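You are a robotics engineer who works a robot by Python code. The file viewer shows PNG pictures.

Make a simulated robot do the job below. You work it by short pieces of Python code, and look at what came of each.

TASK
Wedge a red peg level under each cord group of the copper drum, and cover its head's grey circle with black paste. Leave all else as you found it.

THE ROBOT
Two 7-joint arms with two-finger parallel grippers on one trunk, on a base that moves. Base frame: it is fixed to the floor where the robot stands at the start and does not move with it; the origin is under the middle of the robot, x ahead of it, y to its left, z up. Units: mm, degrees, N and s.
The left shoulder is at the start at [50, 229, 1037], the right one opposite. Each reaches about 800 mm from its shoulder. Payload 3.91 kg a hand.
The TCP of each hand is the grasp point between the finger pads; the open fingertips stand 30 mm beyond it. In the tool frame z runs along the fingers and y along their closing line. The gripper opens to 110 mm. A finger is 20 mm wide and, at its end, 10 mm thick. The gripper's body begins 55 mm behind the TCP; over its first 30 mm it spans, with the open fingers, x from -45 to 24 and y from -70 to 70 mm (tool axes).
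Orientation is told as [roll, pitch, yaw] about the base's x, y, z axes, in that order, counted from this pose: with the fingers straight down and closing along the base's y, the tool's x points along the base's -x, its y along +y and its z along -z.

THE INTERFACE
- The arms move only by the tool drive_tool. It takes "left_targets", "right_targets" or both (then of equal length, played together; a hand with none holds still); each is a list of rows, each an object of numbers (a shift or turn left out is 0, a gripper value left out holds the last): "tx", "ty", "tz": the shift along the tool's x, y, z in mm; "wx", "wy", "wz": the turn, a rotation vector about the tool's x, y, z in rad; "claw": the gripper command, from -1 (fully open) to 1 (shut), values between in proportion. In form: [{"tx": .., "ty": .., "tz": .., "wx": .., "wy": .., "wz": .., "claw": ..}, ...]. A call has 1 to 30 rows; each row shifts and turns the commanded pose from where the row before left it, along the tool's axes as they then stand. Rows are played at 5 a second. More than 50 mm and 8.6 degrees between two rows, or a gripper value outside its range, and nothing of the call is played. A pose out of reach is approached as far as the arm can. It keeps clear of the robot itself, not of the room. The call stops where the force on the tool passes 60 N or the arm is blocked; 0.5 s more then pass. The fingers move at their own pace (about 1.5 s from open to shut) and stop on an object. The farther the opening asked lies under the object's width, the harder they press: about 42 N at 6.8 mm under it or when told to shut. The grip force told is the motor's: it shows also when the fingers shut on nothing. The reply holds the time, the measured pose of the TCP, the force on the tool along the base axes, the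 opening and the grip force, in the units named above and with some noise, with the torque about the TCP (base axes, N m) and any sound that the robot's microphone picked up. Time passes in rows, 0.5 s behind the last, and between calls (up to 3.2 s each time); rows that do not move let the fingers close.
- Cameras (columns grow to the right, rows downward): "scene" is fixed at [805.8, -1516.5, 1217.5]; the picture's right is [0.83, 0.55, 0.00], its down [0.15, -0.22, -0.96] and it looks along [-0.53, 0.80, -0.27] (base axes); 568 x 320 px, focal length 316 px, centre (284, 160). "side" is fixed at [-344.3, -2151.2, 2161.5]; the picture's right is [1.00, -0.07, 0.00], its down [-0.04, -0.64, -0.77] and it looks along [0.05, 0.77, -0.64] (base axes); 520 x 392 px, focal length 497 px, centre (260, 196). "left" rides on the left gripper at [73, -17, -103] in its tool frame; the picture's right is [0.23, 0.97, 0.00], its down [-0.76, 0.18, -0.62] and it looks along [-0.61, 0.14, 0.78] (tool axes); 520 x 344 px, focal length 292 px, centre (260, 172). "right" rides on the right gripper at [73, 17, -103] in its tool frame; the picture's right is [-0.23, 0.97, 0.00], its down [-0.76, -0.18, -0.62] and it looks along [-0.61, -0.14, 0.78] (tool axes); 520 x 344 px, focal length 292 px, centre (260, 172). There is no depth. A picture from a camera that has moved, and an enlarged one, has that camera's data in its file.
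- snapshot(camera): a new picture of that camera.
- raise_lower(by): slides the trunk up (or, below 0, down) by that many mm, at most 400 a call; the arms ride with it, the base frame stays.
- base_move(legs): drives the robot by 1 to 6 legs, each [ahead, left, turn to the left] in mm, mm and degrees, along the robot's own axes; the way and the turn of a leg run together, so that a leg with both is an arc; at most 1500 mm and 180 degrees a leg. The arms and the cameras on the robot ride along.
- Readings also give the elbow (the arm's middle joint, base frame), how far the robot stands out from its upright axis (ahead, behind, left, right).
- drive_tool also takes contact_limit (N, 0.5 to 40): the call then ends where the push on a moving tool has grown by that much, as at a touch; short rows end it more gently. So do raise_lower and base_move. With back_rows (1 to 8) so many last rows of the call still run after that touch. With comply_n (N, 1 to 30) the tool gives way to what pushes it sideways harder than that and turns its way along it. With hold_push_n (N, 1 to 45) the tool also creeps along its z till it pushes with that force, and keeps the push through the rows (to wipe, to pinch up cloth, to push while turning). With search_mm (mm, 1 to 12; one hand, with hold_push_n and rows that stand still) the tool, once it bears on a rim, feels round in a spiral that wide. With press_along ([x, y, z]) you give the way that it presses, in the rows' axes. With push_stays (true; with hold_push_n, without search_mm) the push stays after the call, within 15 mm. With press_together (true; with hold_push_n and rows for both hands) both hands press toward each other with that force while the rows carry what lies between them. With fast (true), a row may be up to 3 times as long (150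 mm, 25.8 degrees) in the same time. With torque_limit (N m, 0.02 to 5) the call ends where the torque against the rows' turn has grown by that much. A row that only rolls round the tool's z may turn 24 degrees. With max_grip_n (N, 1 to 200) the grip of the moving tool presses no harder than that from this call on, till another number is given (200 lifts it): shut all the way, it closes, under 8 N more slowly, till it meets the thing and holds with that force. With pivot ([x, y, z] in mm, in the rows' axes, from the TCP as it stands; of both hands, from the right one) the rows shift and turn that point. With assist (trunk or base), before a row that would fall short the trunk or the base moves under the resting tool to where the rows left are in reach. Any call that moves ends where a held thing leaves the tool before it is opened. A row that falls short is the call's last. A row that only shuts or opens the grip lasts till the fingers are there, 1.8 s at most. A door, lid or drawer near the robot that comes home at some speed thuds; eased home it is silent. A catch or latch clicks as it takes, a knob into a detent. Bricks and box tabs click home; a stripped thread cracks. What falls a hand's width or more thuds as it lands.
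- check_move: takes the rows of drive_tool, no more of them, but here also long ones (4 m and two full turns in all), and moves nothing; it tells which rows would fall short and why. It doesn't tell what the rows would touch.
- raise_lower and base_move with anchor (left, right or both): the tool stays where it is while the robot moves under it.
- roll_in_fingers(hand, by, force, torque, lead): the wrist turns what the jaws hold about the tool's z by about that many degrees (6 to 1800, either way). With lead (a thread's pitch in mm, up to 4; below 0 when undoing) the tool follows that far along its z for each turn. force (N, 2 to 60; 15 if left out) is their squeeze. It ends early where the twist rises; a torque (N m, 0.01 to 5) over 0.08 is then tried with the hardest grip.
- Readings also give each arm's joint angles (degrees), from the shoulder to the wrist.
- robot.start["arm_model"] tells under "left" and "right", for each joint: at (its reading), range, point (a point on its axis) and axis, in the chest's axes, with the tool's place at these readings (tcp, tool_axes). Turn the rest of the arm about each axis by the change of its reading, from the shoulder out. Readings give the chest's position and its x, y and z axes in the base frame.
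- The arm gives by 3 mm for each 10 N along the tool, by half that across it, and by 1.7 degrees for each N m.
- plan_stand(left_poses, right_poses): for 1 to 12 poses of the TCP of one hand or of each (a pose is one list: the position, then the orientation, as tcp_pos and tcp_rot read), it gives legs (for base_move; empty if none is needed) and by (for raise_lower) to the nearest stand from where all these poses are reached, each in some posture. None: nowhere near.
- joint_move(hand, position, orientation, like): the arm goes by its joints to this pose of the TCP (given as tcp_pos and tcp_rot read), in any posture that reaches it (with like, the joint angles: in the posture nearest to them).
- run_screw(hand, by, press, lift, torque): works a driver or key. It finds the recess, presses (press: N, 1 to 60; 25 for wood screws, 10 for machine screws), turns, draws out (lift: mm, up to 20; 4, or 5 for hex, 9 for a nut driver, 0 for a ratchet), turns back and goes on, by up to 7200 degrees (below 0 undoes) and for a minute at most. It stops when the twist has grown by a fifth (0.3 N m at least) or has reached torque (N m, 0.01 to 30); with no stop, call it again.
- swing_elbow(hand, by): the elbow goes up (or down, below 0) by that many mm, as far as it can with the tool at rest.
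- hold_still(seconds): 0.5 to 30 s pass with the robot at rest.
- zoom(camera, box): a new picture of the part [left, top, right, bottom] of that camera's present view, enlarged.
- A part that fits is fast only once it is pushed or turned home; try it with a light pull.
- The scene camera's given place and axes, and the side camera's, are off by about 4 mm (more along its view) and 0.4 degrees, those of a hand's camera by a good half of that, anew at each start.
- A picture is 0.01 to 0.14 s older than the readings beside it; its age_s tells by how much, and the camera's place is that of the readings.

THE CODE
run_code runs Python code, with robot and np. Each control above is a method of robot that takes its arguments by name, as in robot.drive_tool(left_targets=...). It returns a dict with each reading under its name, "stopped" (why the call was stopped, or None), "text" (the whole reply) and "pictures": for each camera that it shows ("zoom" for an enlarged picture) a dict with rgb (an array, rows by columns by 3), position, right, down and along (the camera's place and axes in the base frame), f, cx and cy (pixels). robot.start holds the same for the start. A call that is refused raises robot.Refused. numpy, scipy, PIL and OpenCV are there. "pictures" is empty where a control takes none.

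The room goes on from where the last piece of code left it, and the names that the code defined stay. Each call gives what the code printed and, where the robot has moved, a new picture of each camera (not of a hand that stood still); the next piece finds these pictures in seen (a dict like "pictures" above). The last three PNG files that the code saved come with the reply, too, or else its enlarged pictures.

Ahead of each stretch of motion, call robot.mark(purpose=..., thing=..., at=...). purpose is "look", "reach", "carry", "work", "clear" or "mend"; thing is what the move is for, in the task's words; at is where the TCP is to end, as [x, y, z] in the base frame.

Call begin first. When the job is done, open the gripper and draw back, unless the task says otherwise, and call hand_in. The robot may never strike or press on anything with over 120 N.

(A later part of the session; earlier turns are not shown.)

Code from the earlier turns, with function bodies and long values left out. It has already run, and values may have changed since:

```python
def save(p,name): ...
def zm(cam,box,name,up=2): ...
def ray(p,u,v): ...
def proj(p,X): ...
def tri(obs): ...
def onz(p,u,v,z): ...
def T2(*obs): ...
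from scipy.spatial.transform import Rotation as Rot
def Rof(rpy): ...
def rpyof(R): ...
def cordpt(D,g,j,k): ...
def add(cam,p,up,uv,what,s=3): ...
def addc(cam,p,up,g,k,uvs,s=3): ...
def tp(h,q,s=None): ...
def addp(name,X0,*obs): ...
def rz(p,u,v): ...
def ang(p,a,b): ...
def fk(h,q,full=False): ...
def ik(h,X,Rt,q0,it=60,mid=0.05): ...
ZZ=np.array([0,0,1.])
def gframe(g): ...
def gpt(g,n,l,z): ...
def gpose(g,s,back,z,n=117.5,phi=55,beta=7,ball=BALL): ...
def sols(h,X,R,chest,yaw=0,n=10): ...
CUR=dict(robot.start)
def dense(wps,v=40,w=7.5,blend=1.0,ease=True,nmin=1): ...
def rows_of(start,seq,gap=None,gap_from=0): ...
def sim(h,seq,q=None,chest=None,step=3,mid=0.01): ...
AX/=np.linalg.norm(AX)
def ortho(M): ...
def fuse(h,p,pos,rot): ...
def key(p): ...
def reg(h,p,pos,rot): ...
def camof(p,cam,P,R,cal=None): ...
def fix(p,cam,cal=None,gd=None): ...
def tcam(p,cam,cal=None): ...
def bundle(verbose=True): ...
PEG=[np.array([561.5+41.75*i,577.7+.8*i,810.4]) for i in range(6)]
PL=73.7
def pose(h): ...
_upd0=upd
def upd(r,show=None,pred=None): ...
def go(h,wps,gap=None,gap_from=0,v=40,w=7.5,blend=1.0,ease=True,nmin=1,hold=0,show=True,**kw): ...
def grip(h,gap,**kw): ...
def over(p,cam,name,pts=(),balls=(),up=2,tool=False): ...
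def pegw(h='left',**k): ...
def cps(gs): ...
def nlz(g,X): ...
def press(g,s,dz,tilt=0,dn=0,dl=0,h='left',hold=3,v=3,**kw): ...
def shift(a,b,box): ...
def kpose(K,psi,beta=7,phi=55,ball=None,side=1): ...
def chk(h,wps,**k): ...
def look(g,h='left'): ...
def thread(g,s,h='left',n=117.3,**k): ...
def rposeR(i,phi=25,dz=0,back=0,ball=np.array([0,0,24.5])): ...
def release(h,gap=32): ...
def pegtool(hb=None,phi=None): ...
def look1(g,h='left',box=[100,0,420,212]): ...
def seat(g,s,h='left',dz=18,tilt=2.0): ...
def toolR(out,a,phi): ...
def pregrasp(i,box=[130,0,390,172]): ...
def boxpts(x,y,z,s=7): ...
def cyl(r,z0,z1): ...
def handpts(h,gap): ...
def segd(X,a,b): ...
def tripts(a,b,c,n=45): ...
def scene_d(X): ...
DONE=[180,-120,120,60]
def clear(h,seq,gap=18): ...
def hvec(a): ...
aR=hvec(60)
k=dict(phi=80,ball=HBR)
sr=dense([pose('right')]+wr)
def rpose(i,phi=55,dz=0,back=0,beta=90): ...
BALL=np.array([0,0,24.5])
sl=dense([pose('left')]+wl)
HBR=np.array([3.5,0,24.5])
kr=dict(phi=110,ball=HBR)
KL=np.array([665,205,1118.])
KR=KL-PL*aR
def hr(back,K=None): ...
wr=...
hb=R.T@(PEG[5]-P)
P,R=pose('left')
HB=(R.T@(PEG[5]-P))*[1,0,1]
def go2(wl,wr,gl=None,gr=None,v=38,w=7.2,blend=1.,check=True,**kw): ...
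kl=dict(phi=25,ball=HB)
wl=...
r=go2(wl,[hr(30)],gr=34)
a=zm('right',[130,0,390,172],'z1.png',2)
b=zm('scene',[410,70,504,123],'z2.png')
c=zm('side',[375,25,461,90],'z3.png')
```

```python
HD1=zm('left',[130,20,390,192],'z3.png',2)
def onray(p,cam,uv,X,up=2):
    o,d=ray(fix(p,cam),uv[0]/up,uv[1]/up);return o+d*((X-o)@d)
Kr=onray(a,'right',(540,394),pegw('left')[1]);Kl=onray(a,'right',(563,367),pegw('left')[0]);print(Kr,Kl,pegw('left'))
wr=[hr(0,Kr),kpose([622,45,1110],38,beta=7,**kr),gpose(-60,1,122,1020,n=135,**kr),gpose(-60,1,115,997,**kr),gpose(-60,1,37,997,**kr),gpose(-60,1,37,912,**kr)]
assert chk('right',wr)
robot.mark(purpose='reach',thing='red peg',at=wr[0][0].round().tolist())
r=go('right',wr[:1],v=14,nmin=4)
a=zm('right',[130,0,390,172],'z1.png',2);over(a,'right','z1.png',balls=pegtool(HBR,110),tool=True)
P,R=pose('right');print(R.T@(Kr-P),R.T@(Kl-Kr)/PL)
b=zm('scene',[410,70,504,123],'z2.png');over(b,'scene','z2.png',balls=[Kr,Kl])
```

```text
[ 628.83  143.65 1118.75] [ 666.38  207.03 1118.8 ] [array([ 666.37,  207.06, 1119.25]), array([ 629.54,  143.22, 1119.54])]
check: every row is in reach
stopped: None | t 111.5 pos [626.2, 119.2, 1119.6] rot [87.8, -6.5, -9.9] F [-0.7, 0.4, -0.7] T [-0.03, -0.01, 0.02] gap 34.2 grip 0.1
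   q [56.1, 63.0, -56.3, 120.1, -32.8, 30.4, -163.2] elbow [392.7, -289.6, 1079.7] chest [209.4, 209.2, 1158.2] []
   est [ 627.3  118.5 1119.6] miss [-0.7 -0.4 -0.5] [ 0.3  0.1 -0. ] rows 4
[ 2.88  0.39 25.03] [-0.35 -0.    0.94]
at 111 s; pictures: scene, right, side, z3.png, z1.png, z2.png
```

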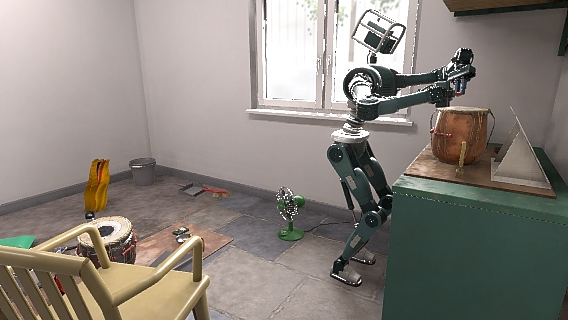

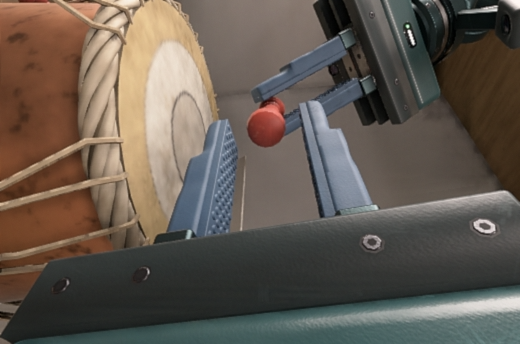

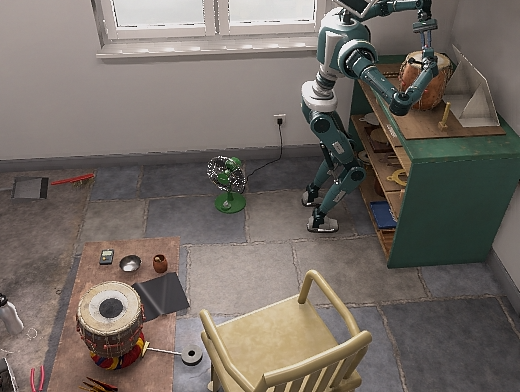

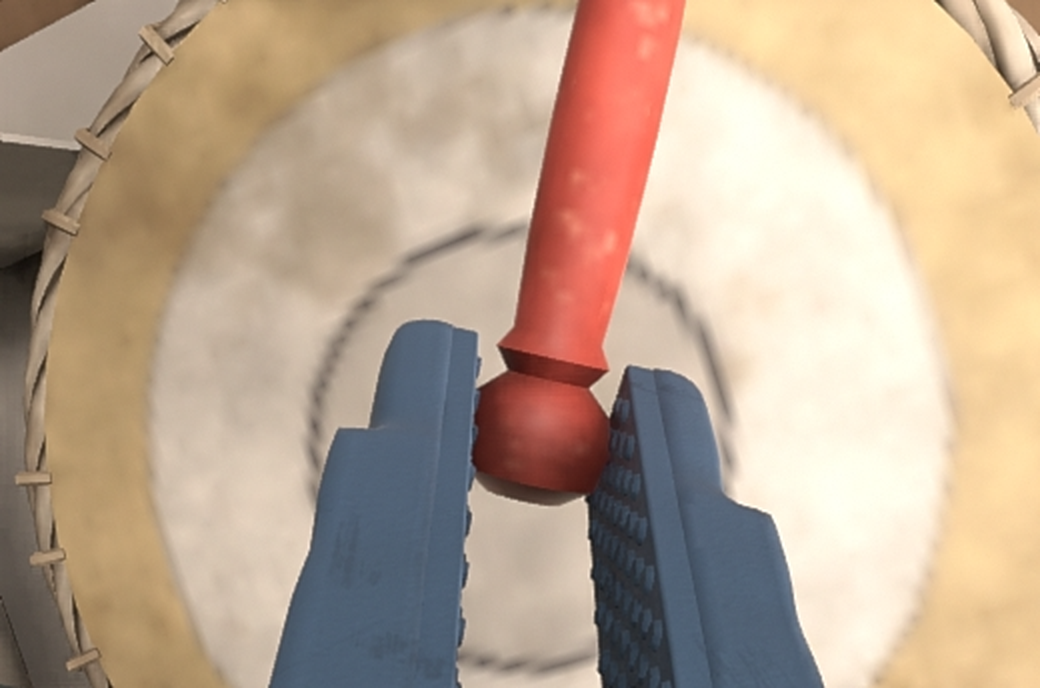

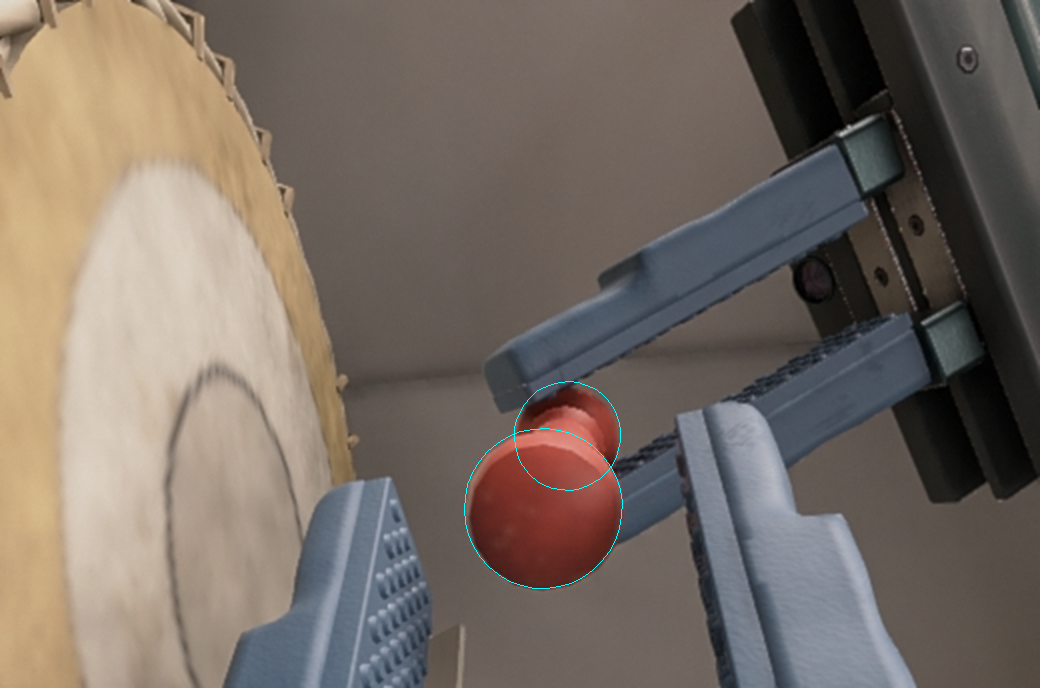

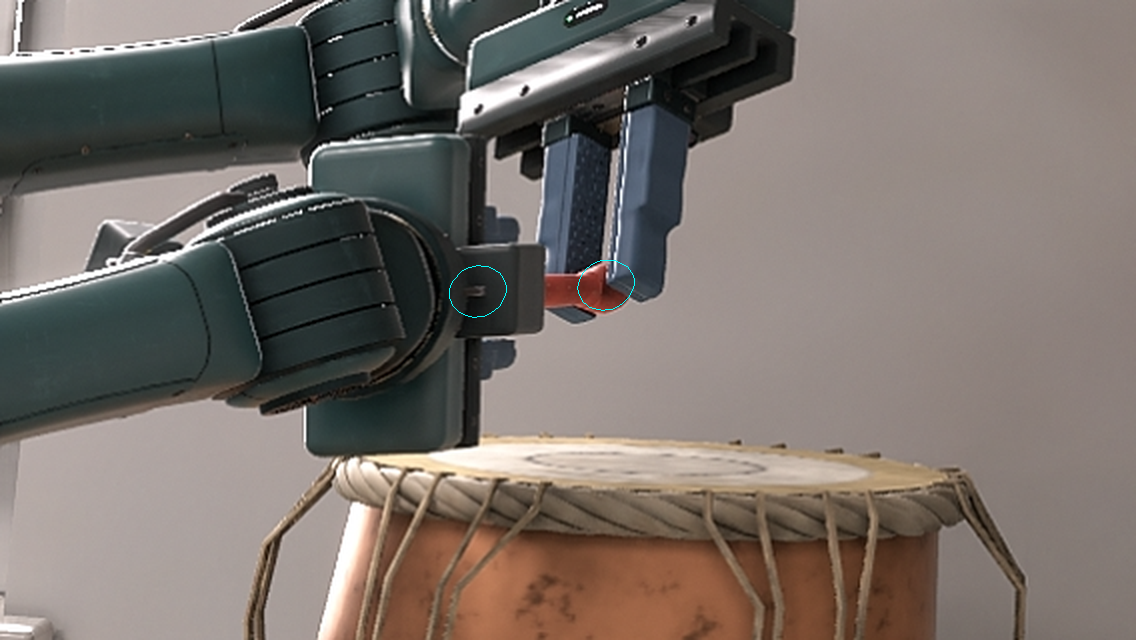

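```python
r=grip('right',0);assert 16<r['right_finger_gap']<19
print('left force',r['left_wrist_force'])
r=grip('left',32)
HB=np.array([3.1,0,25]);PHI=110.3;kr=dict(phi=PHI,ball=HB)
P,R=pose('left');Pr,Rr=pose('right');BALL=np.array([0,0,24.5])
wl=[(P-25*R[:,2]+20*aR,R),kpose([695,380,1120],-110,beta=72,phi=32,ball=BALL),rpose(4,50,dz=110,back=-20,beta=80),rpose(4,50,dz=25,beta=80)]
wr=[(Pr-25*aR,Rr),kpose([622,45,1105],38,beta=7,**kr),gpose(-60,1,122,1020,n=132,**kr),gpose(-60,1,115,997,n=117.6,**kr)]
clear('left',dense([pose('left')]+wl),32);sr=dense([pose('right')]+wr,v=15);clear('right',sr)
print('peg clearance',min(min(v.min() for v in scene_d(np.linspace(*[p+Q@x for x in pegtool()],6)).values()) for p,Q in sr)-9.5)
robot.mark(purpose='carry',thing='red peg',at=gpose(-60,1,37,997,**kr)[0].round().tolist())
r=go2(wl,wr,blend=.8)
a=zm('right',[100,0,420,212],'z1.png',2);over(a,'right','z1.png',pts=cps([-120,-60]),balls=pegw('right'))
b=zm('scene',[410,100,504,153],'z2.png');over(b,'scene','z2.png',pts=cps([-60]),balls=pegw('right'))
c=zm('side',[380,45,466,110],'z3.png');over(c,'side','z3.png',pts=cps([-60]),balls=pegw('right'))
print([nlz(-60,x) for x in pegw('right')]);chk('right',[gpose(-60,1,37,997,**kr),gpose(-60,1,37,912,**kr)],v=8)
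```

```text
stopped: None | t 112.2 pos [626.3, 119.4, 1119.7] rot [87.8, -6.5, -9.9] F [-0.2, 0.9, 0.5] T [0.01, -0.02, 0.0] gap 17.2 grip 42.3
   q [56.1, 63.0, -56.3, 120.1, -32.8, 30.3, -163.2] elbow [392.7, -289.6, 1079.7] chest [209.4, 209.2, 1158.2] []
left force [-0.8, -0.4, -0.8]
stopped: None | t 113.0 pos [663.7, 220.5, 1139.8] rot [-23.8, 23.4, 50.2] F [0.4, 0.1, 0.8] T [0.01, 0.0, 0.01] gap 32.5 grip 0.1
   q [95.7, 30.3, -71.6, 97.9, 104.8, -78.0, 125.6] elbow [536.0, 577.1, 1192.6] chest [209.4, 209.2, 1158.2] []
clear left 16 {('finger', 'table'): (29.9, 15)}
clear right 17 {('finger', 'cord'): (26.9, 16)}
peg clearance 9.090544945783773
every row is in reach
stopped: None | t 116.7 pos [725.3, 598.6, 849.2] rot [-15.7, 49.4, 79.2] F [-0.5, 1.4, 0.2] T [0.02, 0.0, -0.02] gap 32.5 grip 0.1
   q [56.4, 55.7, -68.3, 49.7, 132.8, -78.4, 64.4] elbow [420.5, 686.0, 1059.8] chest [209.3, 209.2, 1158.3] []
stopped: None | t 116.7 pos [639.5, 23.5, 998.3] rot [87.5, -6.5, -38.3] F [-0.6, -0.4, 0.1] T [-0.04, 0.0, 0.0] gap 17.2 grip 41.6
   q [-5.4, 58.1, -10.7, 124.6, -59.9, 18.6, -161.5] elbow [261.6, -283.3, 987.6] chest [209.3, 209.2, 1158.3] []
left miss [-1.3 -1.5 -1.9] [-0.4 -0.2  0. ] 16
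right miss [ 1.1  1.5 -0.6] [-0.1  0.1  0.2] 16
[array([ 116.8, -113.4,  996.4]), array([116.6, -39.7, 996.2])]
check: every row is in reach
at 117 s; pictures: scene, right, left, side, z1.png, z2.png, z3.png
```

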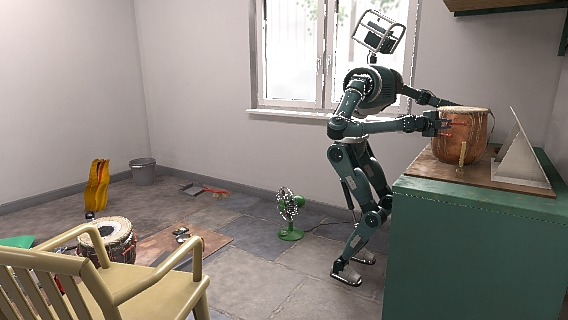

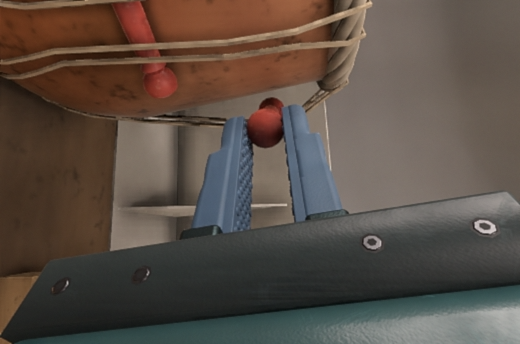

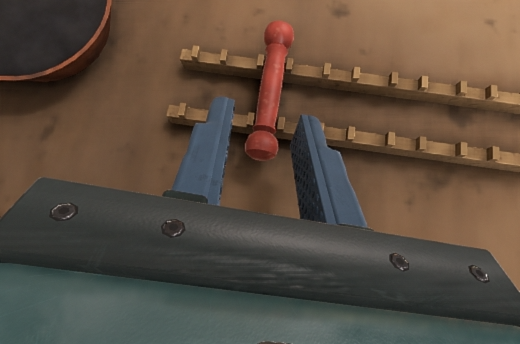

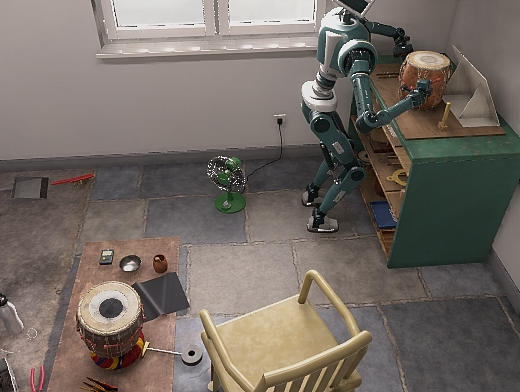

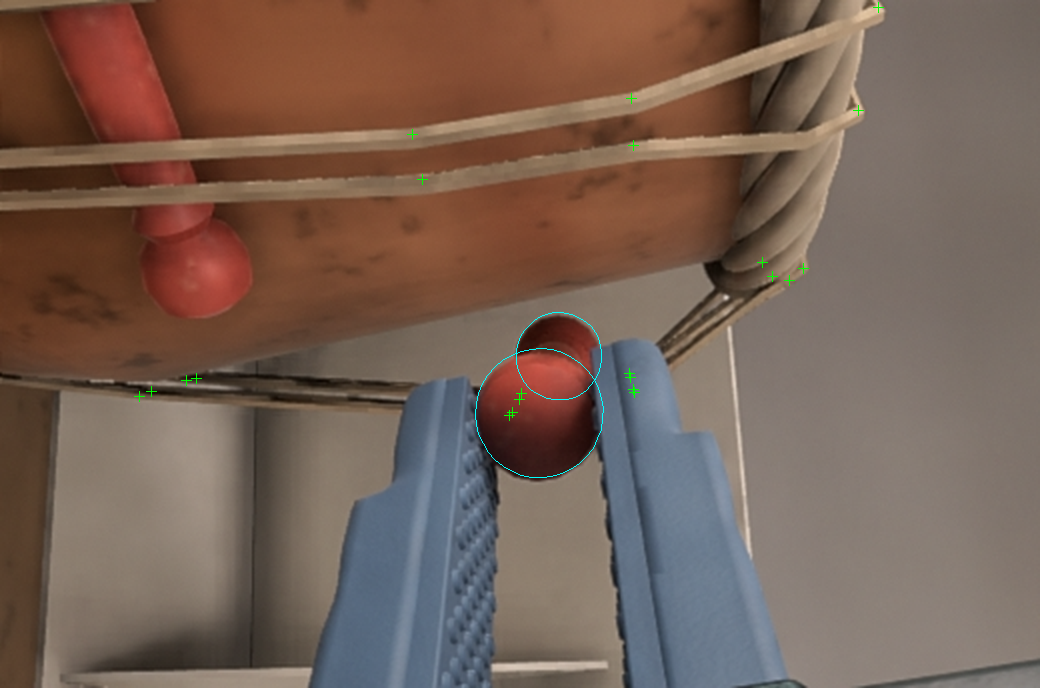

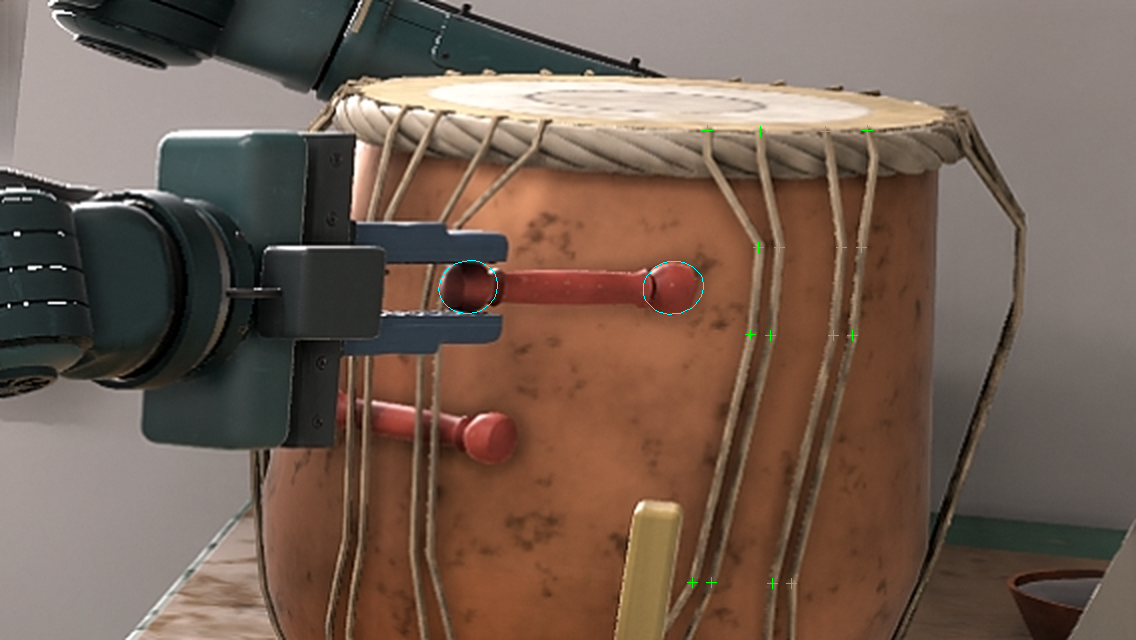

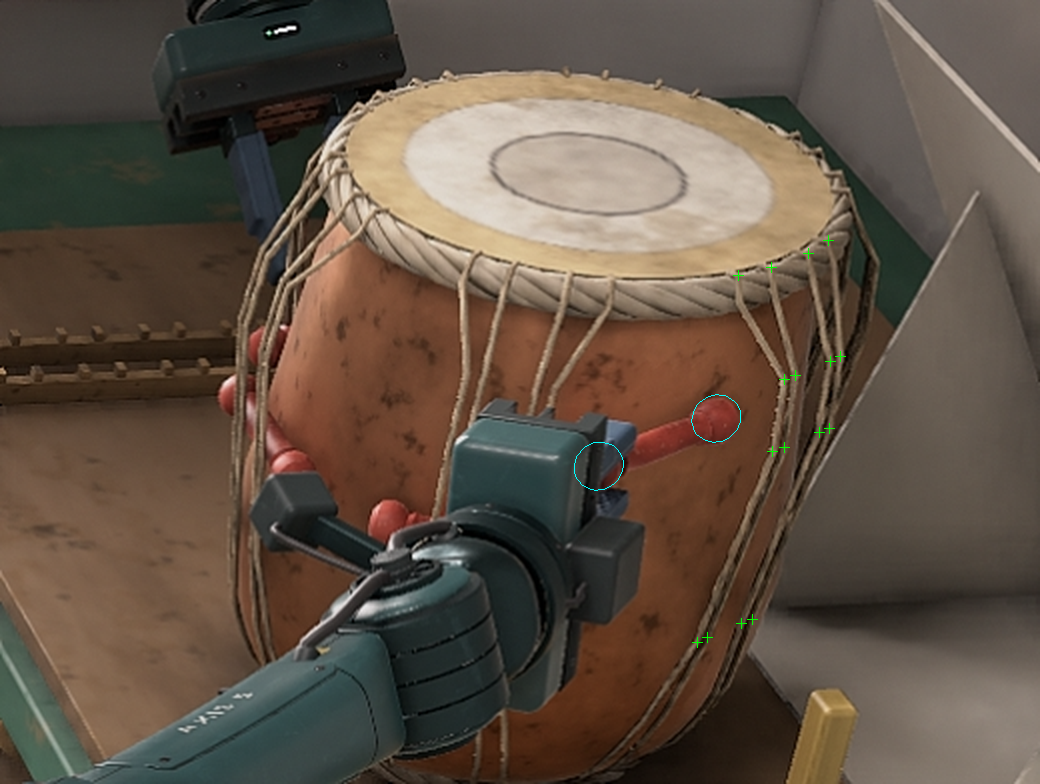

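```python
def seat(g,s,h='left',dz=18,tilt=2.0):
    rr,tt=gframe(g);F=np.array(CUR[h+'_wrist_force'])
    r=press(g,s,-dz,tilt,dn=float(np.clip(F@rr/2.2,-3,3)),h=h,v=4,hold=2)
    F=np.array(r[h+'_mean force'])
    r=press(g,s,dz-.7,-tilt*.8,dn=float(np.clip(F@rr/2,-2,2)),dl=float(np.clip(F@tt/2,-2,2)),h=h,v=6,hold=2);return r
r=thread(-60,1,h='right',n=117.9,phi=PHI);K1=look1(-60,'right')
zc_=np.mean([x[2] for x in pegw('right')]);lc=np.mean([nlz(-60,x)[1] for x in pegw('right')])
if r['stopped'] and 930<zc_<939 and abs(lc)<3:
    r=seat(-60,1,h='right',dz=18,tilt=2.2);K2=look(-60,'right')
```

```text
stopped: stopped in row 26 (right hand): the force on the tool changed by as much as was asked; the commanded pose now lies on the row's line, as far along as the tool got | t 123.1 pos [704.1, 61.5, 934.9] rot [88.0, -6.7, -38.7] F [-1.7, 2.1, 1.0] T [0.04, -0.01, 0.11] gap 17.2 grip 42.5
   q [8.3, 40.3, -21.9, 106.7, -68.7, 25.1, -166.3] elbow [312.9, -213.4, 922.6] chest [209.2, 209.4, 1158.0] []
   est [704.7  60.7 935.2] miss [-0.5 -1.3 11.8] [ 0.3 -0.5 -0.1] rows 26
[array([119.2, -37.9, 934. ]), array([119.4,  35.8, 934.7])]
stopped: None | t 124.4 pos [703.2, 59.9, 932.1] rot [88.1, -6.4, -38.7] F [-1.8, -1.4, 20.0] T [0.66, -0.72, 0.03] gap 17.2 grip 41.6
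   q [8.1, 39.6, -21.8, 106.0, -68.4, 25.4, -167.1] elbow [313.9, -209.8, 921.6] chest [206.7, 209.8, 1157.7] []
   est [703.8  60.1 932.1] miss [-0.3 -1.6 12.6] [ 1.4 -1.7 -0.1] rows 6
['right_mean force: [-2.7, -0.98, 20.25]'] [array([119.3, -38.9, 930.9]), array([119.6,  34.8, 931.6])]
stopped: None | t 125.5 pos [702.9, 61.0, 933.5] rot [87.3, -6.6, -38.9] F [2.6, -0.5, 0.0] T [0.02, -0.05, -0.08] gap 17.1 grip 42.1
   q [8.7, 41.3, -23.0, 107.3, -70.3, 23.8, -164.1] elbow [312.4, -217.5, 922.4] chest [209.6, 207.8, 1157.8] []
   est [702.5  60.9 933.1] miss [ -0.    1.3 -14.5] [-1.7  1.9 -0.3] rows 5
['right_mean force: [1.18, -1.49, 0.24]'] [array([118. , -39.6, 931.6]), array([118.6,  34.1, 931.3])]
[array([118. , -39.6, 931.6]), array([118.6,  34.1, 931.3])]
at 126 s; pictures: scene, right, side, z1.png, z2.png, z3.png
```

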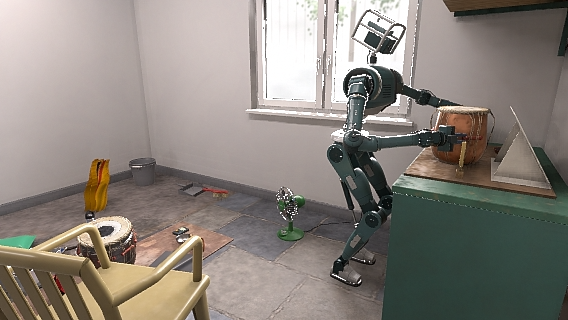

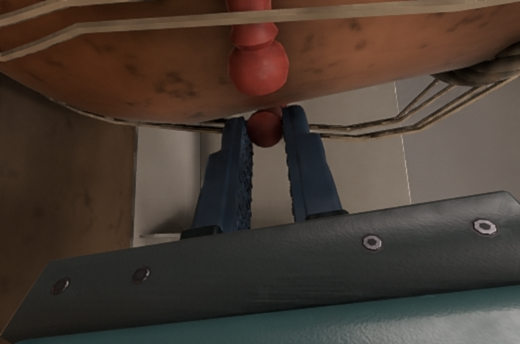

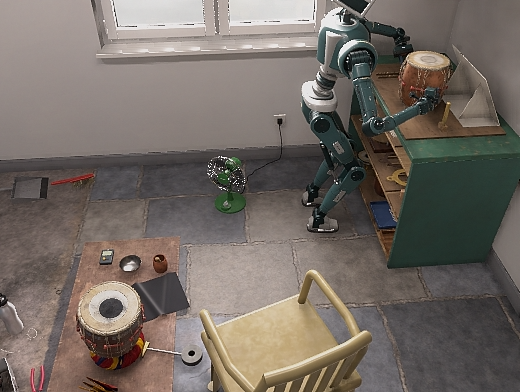

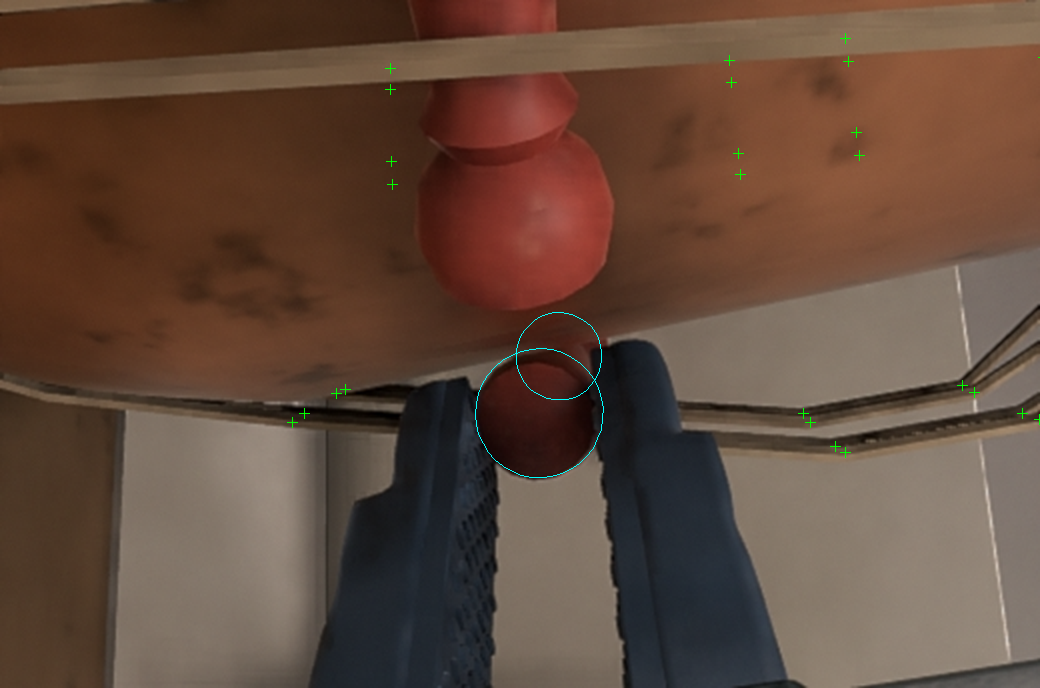

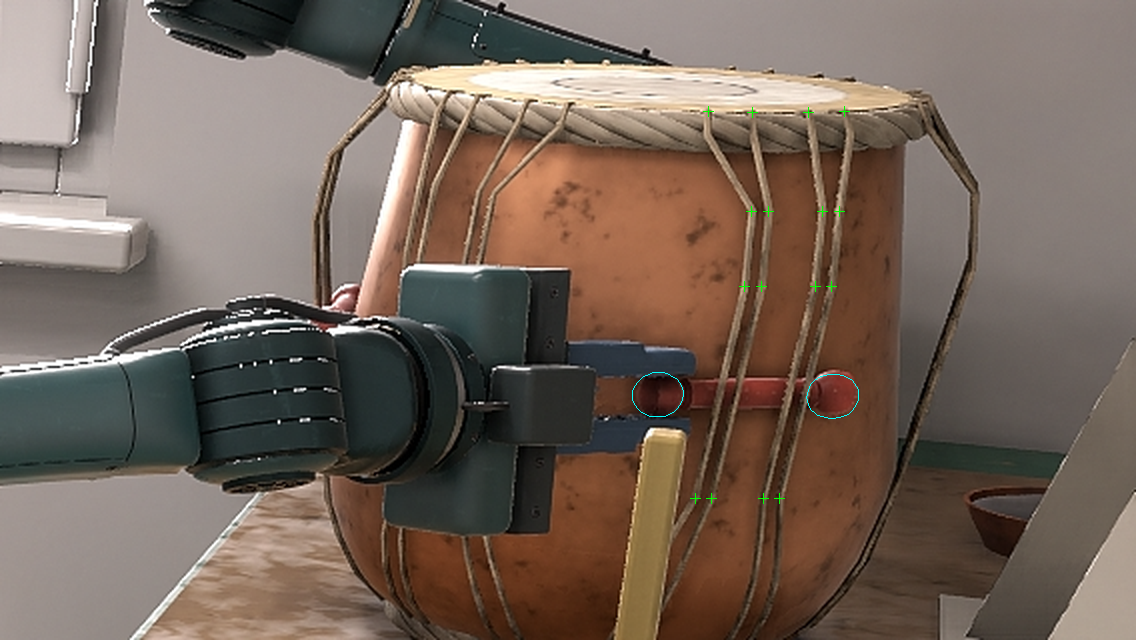

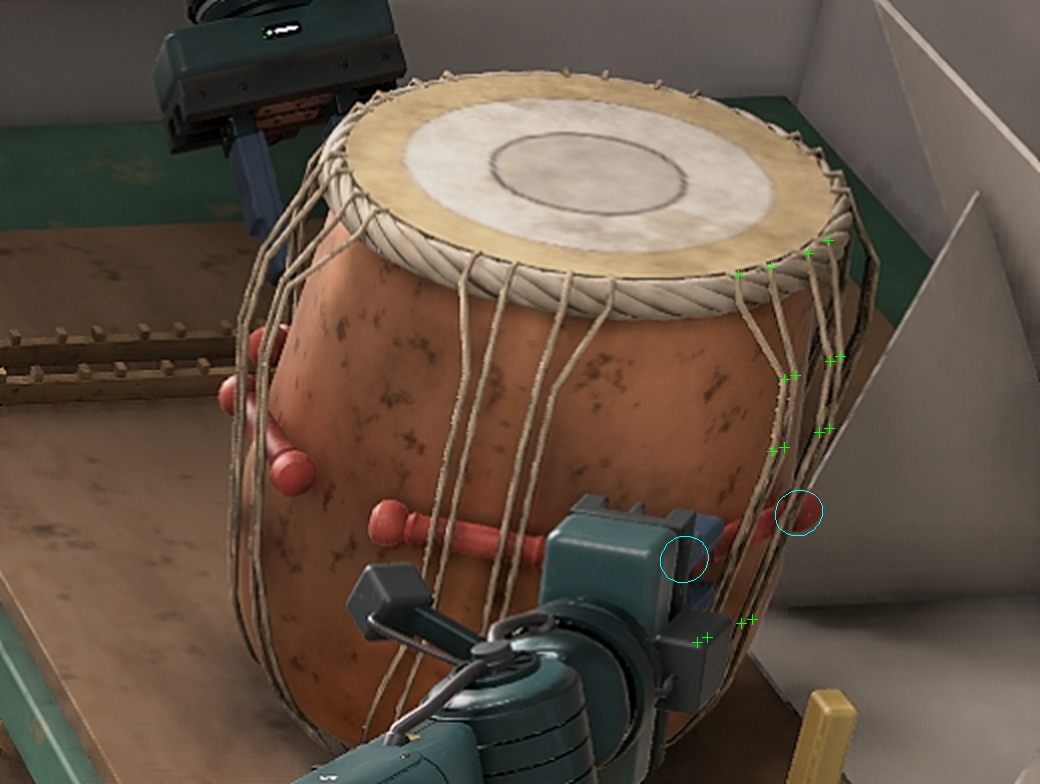

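```python
r=press(-60,1,2.4,0,h='right',hold=2)
assert r['right_mean force'][2]<-1
r=release('right');DONE.append(-60)
G1=pregrasp(4);BW3=zm('left',[0,0,160,106],'z3.png',2)
for ph in (95,100):
    k0=dict(phi=ph,ball=np.array([3.5,0,24.5]))
    clear('left',dense([gpose(0,-1,130,1138,n=124,**k0),gpose(0,-1,130,1010,n=122,**k0),gpose(0,-1,115,997,**k0),gpose(0,-1,37,997,**k0),gpose(0,-1,37,930,n=118.3,**k0)],v=15,blend=0))
```

```text
stopped: None | t 126.7 pos [703.4, 60.6, 936.3] rot [86.7, -6.4, -38.5] F [2.0, -2.1, 0.0] T [-0.22, 0.24, 0.05] gap 17.0 grip 42.4
   q [9.5, 42.3, -23.8, 107.7, -70.9, 23.6, -162.3] elbow [316.5, -223.0, 929.9] chest [209.8, 207.8, 1157.9] []
   est [702.8  60.8 935.9] miss [ 0.4 -0.1  0.4] [-0.3  0.6  0.3] rows 3
['right_mean force: [1.36, -1.32, -0.43]'] [array([118.2, -39.4, 934.1]), array([118.4,  34.3, 932.9])]
Traceback (most recent call last):
  File "code56", line 2, in <module>
    assert r['right_mean force'][2]<-1
           ^^^^^^^^^^^^^^^^^^^^^^^^^^^
AssertionError
at 127 s; pictures: scene, side
```

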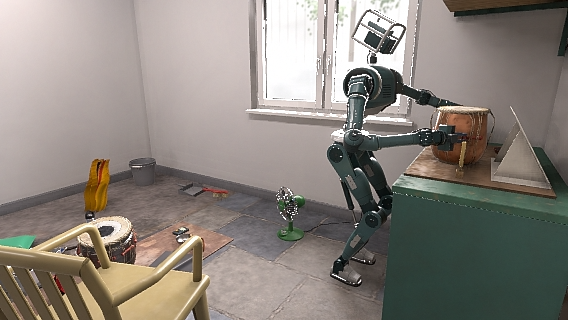

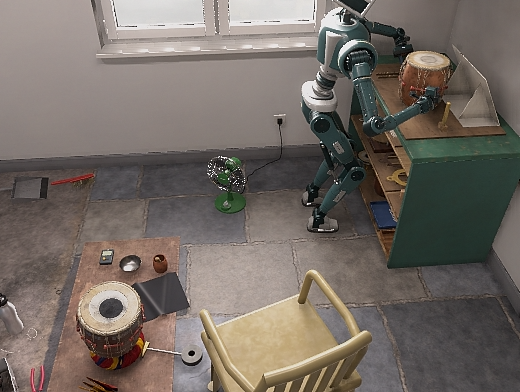

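```python
K4=look(-60,'right')
print('shell in hand cam: touch->pressed',shift(K1,K2[0],(60,90,190,170)),'pressed->pulled',shift(K2[0],K4[0],(60,90,190,170)))
print('scene free knob',shift(K2[1],K4[1],(398,178,438,218)),'held',shift(K2[1],K4[1],(310,168,350,208)))
print(r['text'])
```

```text
[array([118.2, -39.4, 934.1]), array([118.4,  34.3, 932.9])]
shell in hand cam: touch->pressed [ 7.32 -0.18] pressed->pulled [-9.67  1.23]
scene free knob [ 0.22 -0.06] held [ 0.67 -2.19]
clock: 126.7
left_tcp_pos: [726.3, 598.7, 849.0]
left_tcp_rot: [-15.5, 49.1, 79.3]
left_wrist_force: [0.0, 1.6, -0.9]
left_mean force: [-0.03, -0.17, 0.04]
left_wrist_torque: [-0.03, -0.02, 0.0]
left_finger_gap: 32.5
left_gripper_force: 0.0
left_joint angles: [56.5, 55.8, -68.4, 49.9, 132.7, -78.3, 64.6]
left_elbow: [419.3, 682.8, 1059.6]
right_tcp_pos: [703.4, 60.6, 936.3]
right_tcp_rot: [86.7, -6.4, -38.5]
right_wrist_force: [2.0, -2.1, 0.0]
right_mean force: [1.36, -1.32, -0.43]
right_wrist_torque: [-0.22, 0.24, 0.05]
right_finger_gap: 17.0
right_gripper_force: 42.4
right_joint angles: [9.5, 42.3, -23.8, 107.7, -70.9, 23.6, -162.3]
right_elbow: [316.5, -223.0, 929.9]
right joints allow a turn about the tool's z of: [360.0, -10.0]
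trunk travel left (down, up): [-378.0, 125.0]
robot x, y, heading: [206.8, 210.1, 0.0]
stands out: [569.0, 295.0, 590.0, 506.0]
chest position: [209.8, 207.8, 1157.9]
chest axes: [[1.0, 0.0017, -0.0005], [-0.0017, 1.0, 0.0002], [0.0005, -0.0002, 1.0]]
stops so far: 1
at 127 s; pictures: z1.png, z2.png, z3.png
```

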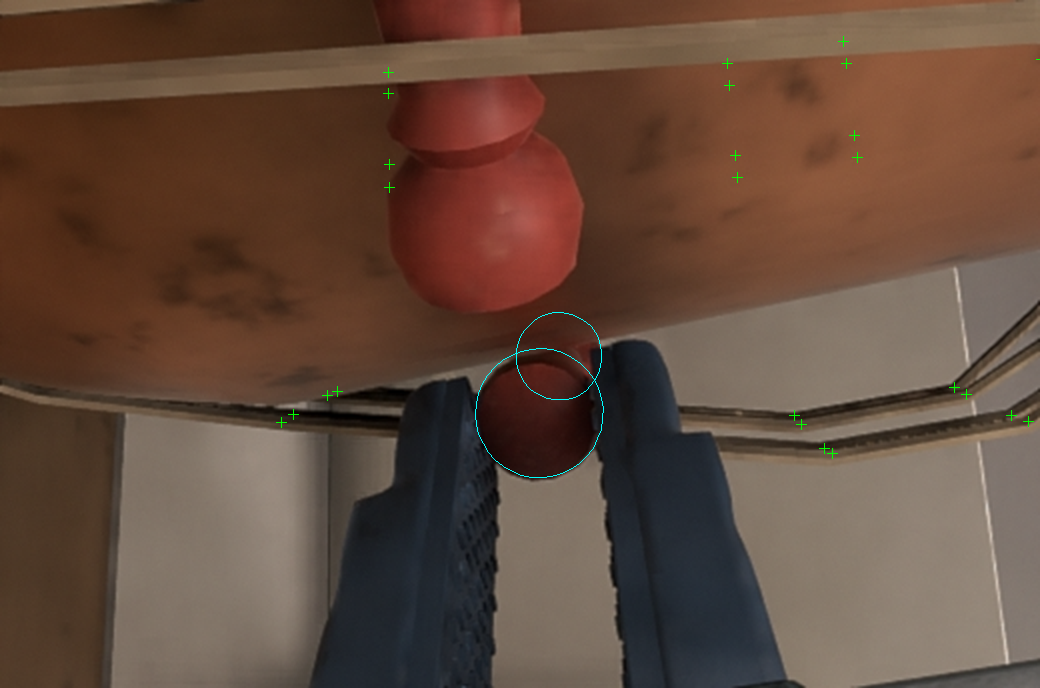

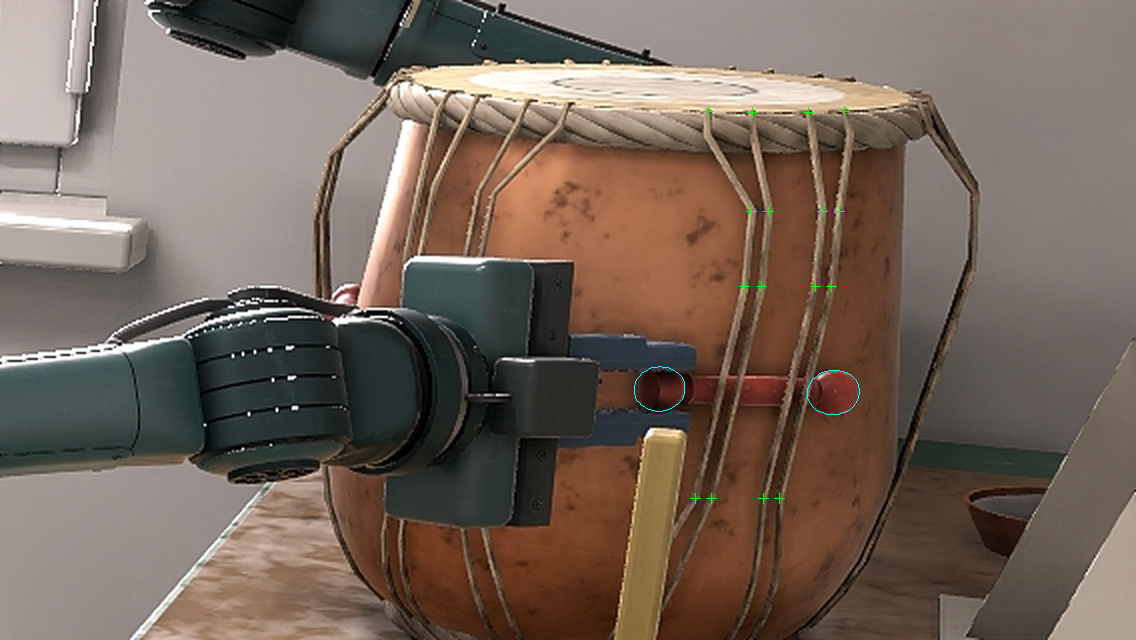

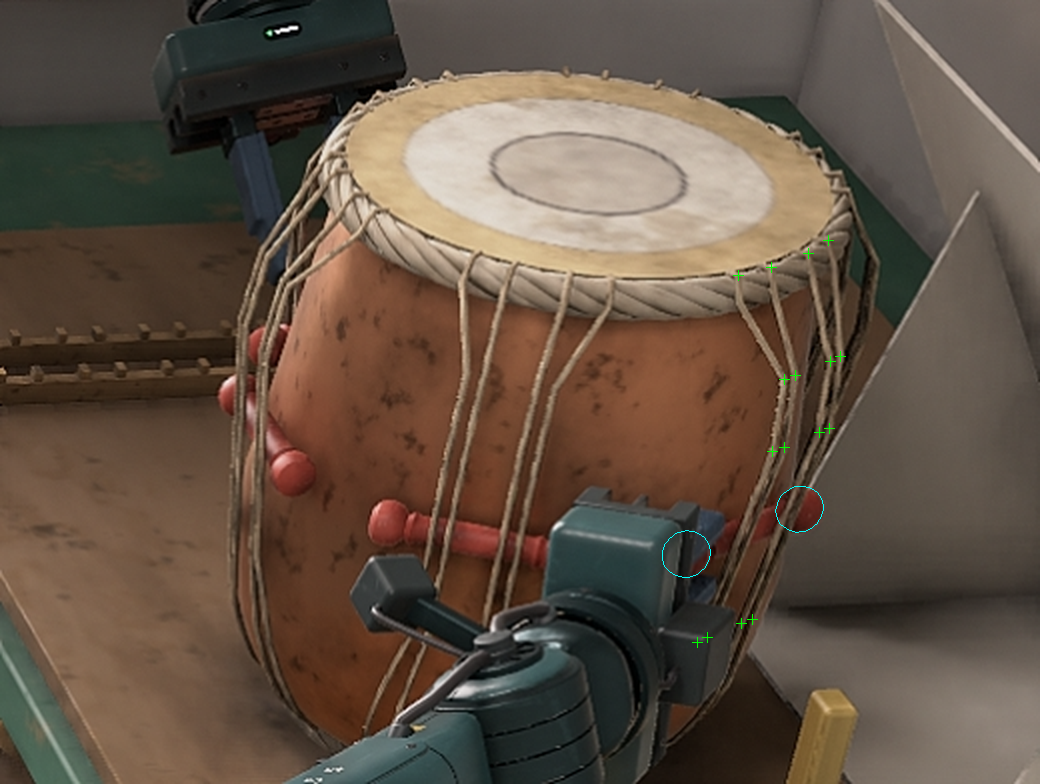

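```python
r=press(-60,1,-19,2.4,h='right',v=4,hold=2)
b1=zm('scene',[400,100,510,162],'z1.png')
r=press(-60,1,16.5,-2.4,h='right',v=6,hold=3)
b2=zm('scene',[400,100,510,162],'z2.png')
for n,b in(('pressed',b1),('eased',b2)): print(n,'free knob',shift(K2[1],b,(398,178,438,218)),'held',shift(K2[1],b,(310,168,350,208)))
```

```text
stopped: None | t 128.2 pos [703.1, 61.5, 934.0] rot [87.7, -6.4, -38.7] F [-0.4, -2.4, 17.2] T [0.64, -0.74, -0.07] gap 17.1 grip 41.8
   q [8.6, 40.4, -22.5, 106.6, -69.4, 24.6, -165.3] elbow [318.1, -213.2, 920.1] chest [207.7, 207.8, 1157.0] []
   est [703.1  61.4 933.6] miss [ 0.1  0.5 14.2] [ 2.  -2.7 -0.2] rows 7
['right_mean force: [-0.73, -3.26, 17.88]'] [array([117.9, -38.9, 932.2]), array([118.3,  34.8, 932.2])]
stopped: None | t 129.5 pos [703.0, 61.8, 935.8] rot [87.1, -6.3, -38.7] F [1.7, -2.5, -0.1] T [-0.1, 0.1, 0.0] gap 17.0 grip 41.8
   q [9.0, 41.6, -23.2, 107.5, -70.6, 23.9, -163.1] elbow [315.5, -218.3, 924.6] chest [209.2, 209.1, 1159.4] []
   est [703.   61.3 935.3] miss [ -0.   -0.1 -12.3] [-1.6  2.5  0. ] rows 6
['right_mean force: [1.43, -2.28, -0.15]'] [array([117.9, -39. , 933.7]), array([118.3,  34.7, 933. ])]
pressed free knob [ 0.62 -1.54] held [ 0.21 -0.5 ]
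eased free knob [ 0.42 -1.  ] held [ 0.61 -1.91]
at 130 s; pictures: scene, side, z1.png, z2.png
```

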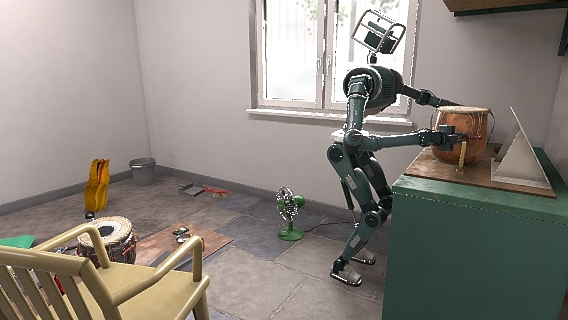

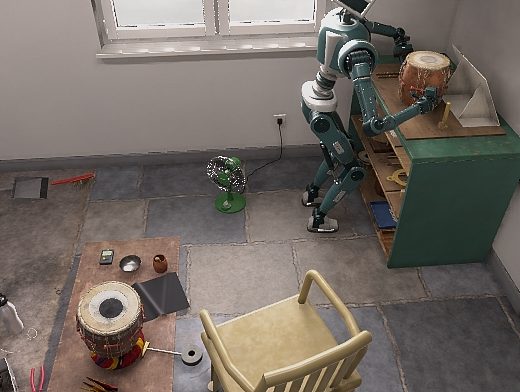

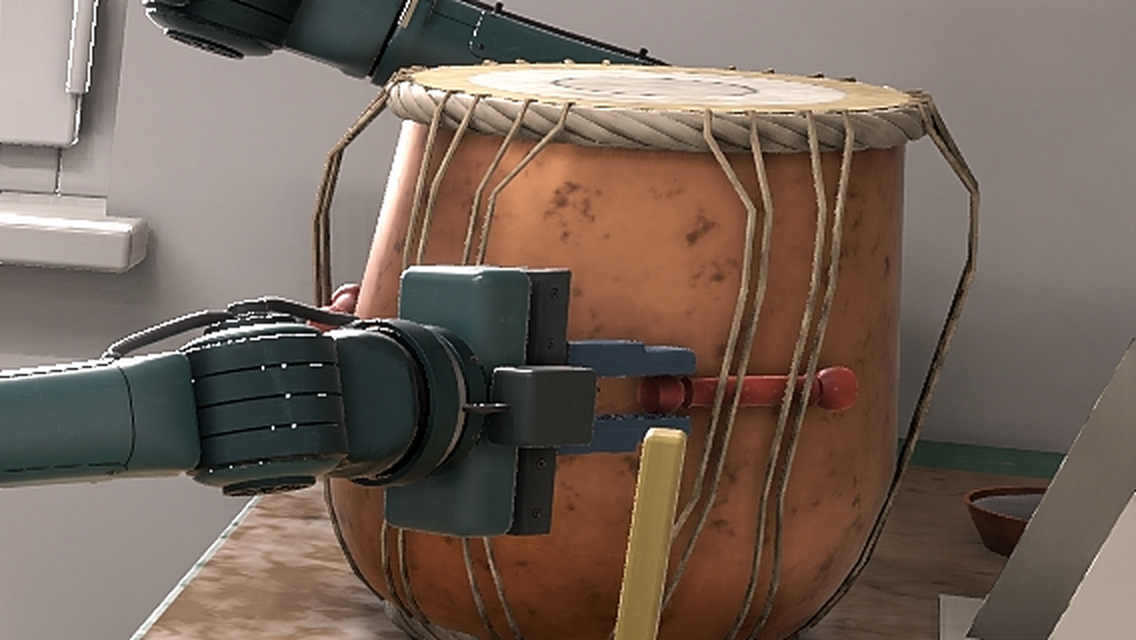

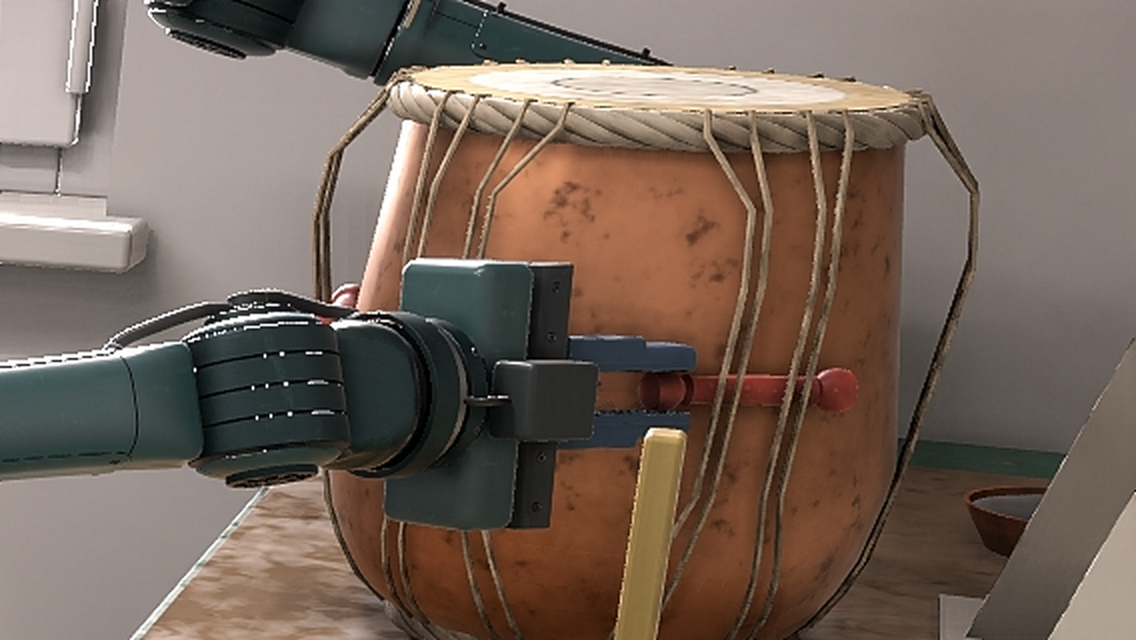

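```python
r=press(-60,1,2.0,-.9,dn=1.0,h='right',hold=2)
b3=zm('scene',[400,100,510,162],'z2.png')
print('free knob',shift(b2,b3,(398,178,438,218)),'held',shift(b2,b3,(310,168,350,208)))
G1=pregrasp(4);BW3=zm('left',[0,0,160,106],'z3.png',2)
DONE=[180,-120,120,60,-60]
for ph in (95,100):
    k0=dict(phi=ph,ball=np.array([3.5,0,24.5]))
    clear('left',dense([gpose(0,-1,130,1138,n=124,**k0),gpose(0,-1,130,1010,n=122,**k0),gpose(0,-1,115,997,**k0),gpose(0,-1,37,997,**k0),gpose(0,-1,37,930,n=118.3,**k0)],v=15,blend=0))
```

```text
stopped: None | t 130.2 pos [703.0, 61.7, 935.8] rot [87.8, -6.5, -38.6] F [0.5, -0.8, -0.1] T [-0.12, 0.12, 0.04] gap 17.0 grip 42.2
   q [8.4, 40.6, -22.2, 107.1, -69.6, 24.7, -165.0] elbow [314.1, -217.1, 923.2] chest [209.1, 209.2, 1159.4] []
   est [703.2  61.2 936.1] miss [-0.3  0.8 -0.3] [-0.   0.2  0.1] rows 3
['right_mean force: [0.38, -0.79, -0.12]'] [array([118. , -38.9, 934.8]), array([118.2,  34.8, 935. ])]
free knob [ 0.06 -0.95] held [-0.18 -0.02]
clear left 22 {('finger', 'cord'): (10.5, 21), ('body', 'card'): (21.3, 15), ('finger', 'shell'): (3.2, 21), ('body', 'cord'): (18.6, 21), ('body', 'peg'): (26.6, 21), ('finger', 'peg'): (12.7, 21)}
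clear left 22 {('finger', 'cord'): (9.4, 21), ('body', 'card'): (12.3, 15), ('finger', 'shell'): (3.0, 21), ('finger', 'peg'): (16.7, 21), ('body', 'cord'): (24.9, 21)}
at 130 s; pictures: scene, side, z2.png, z1.png, z3.png
```

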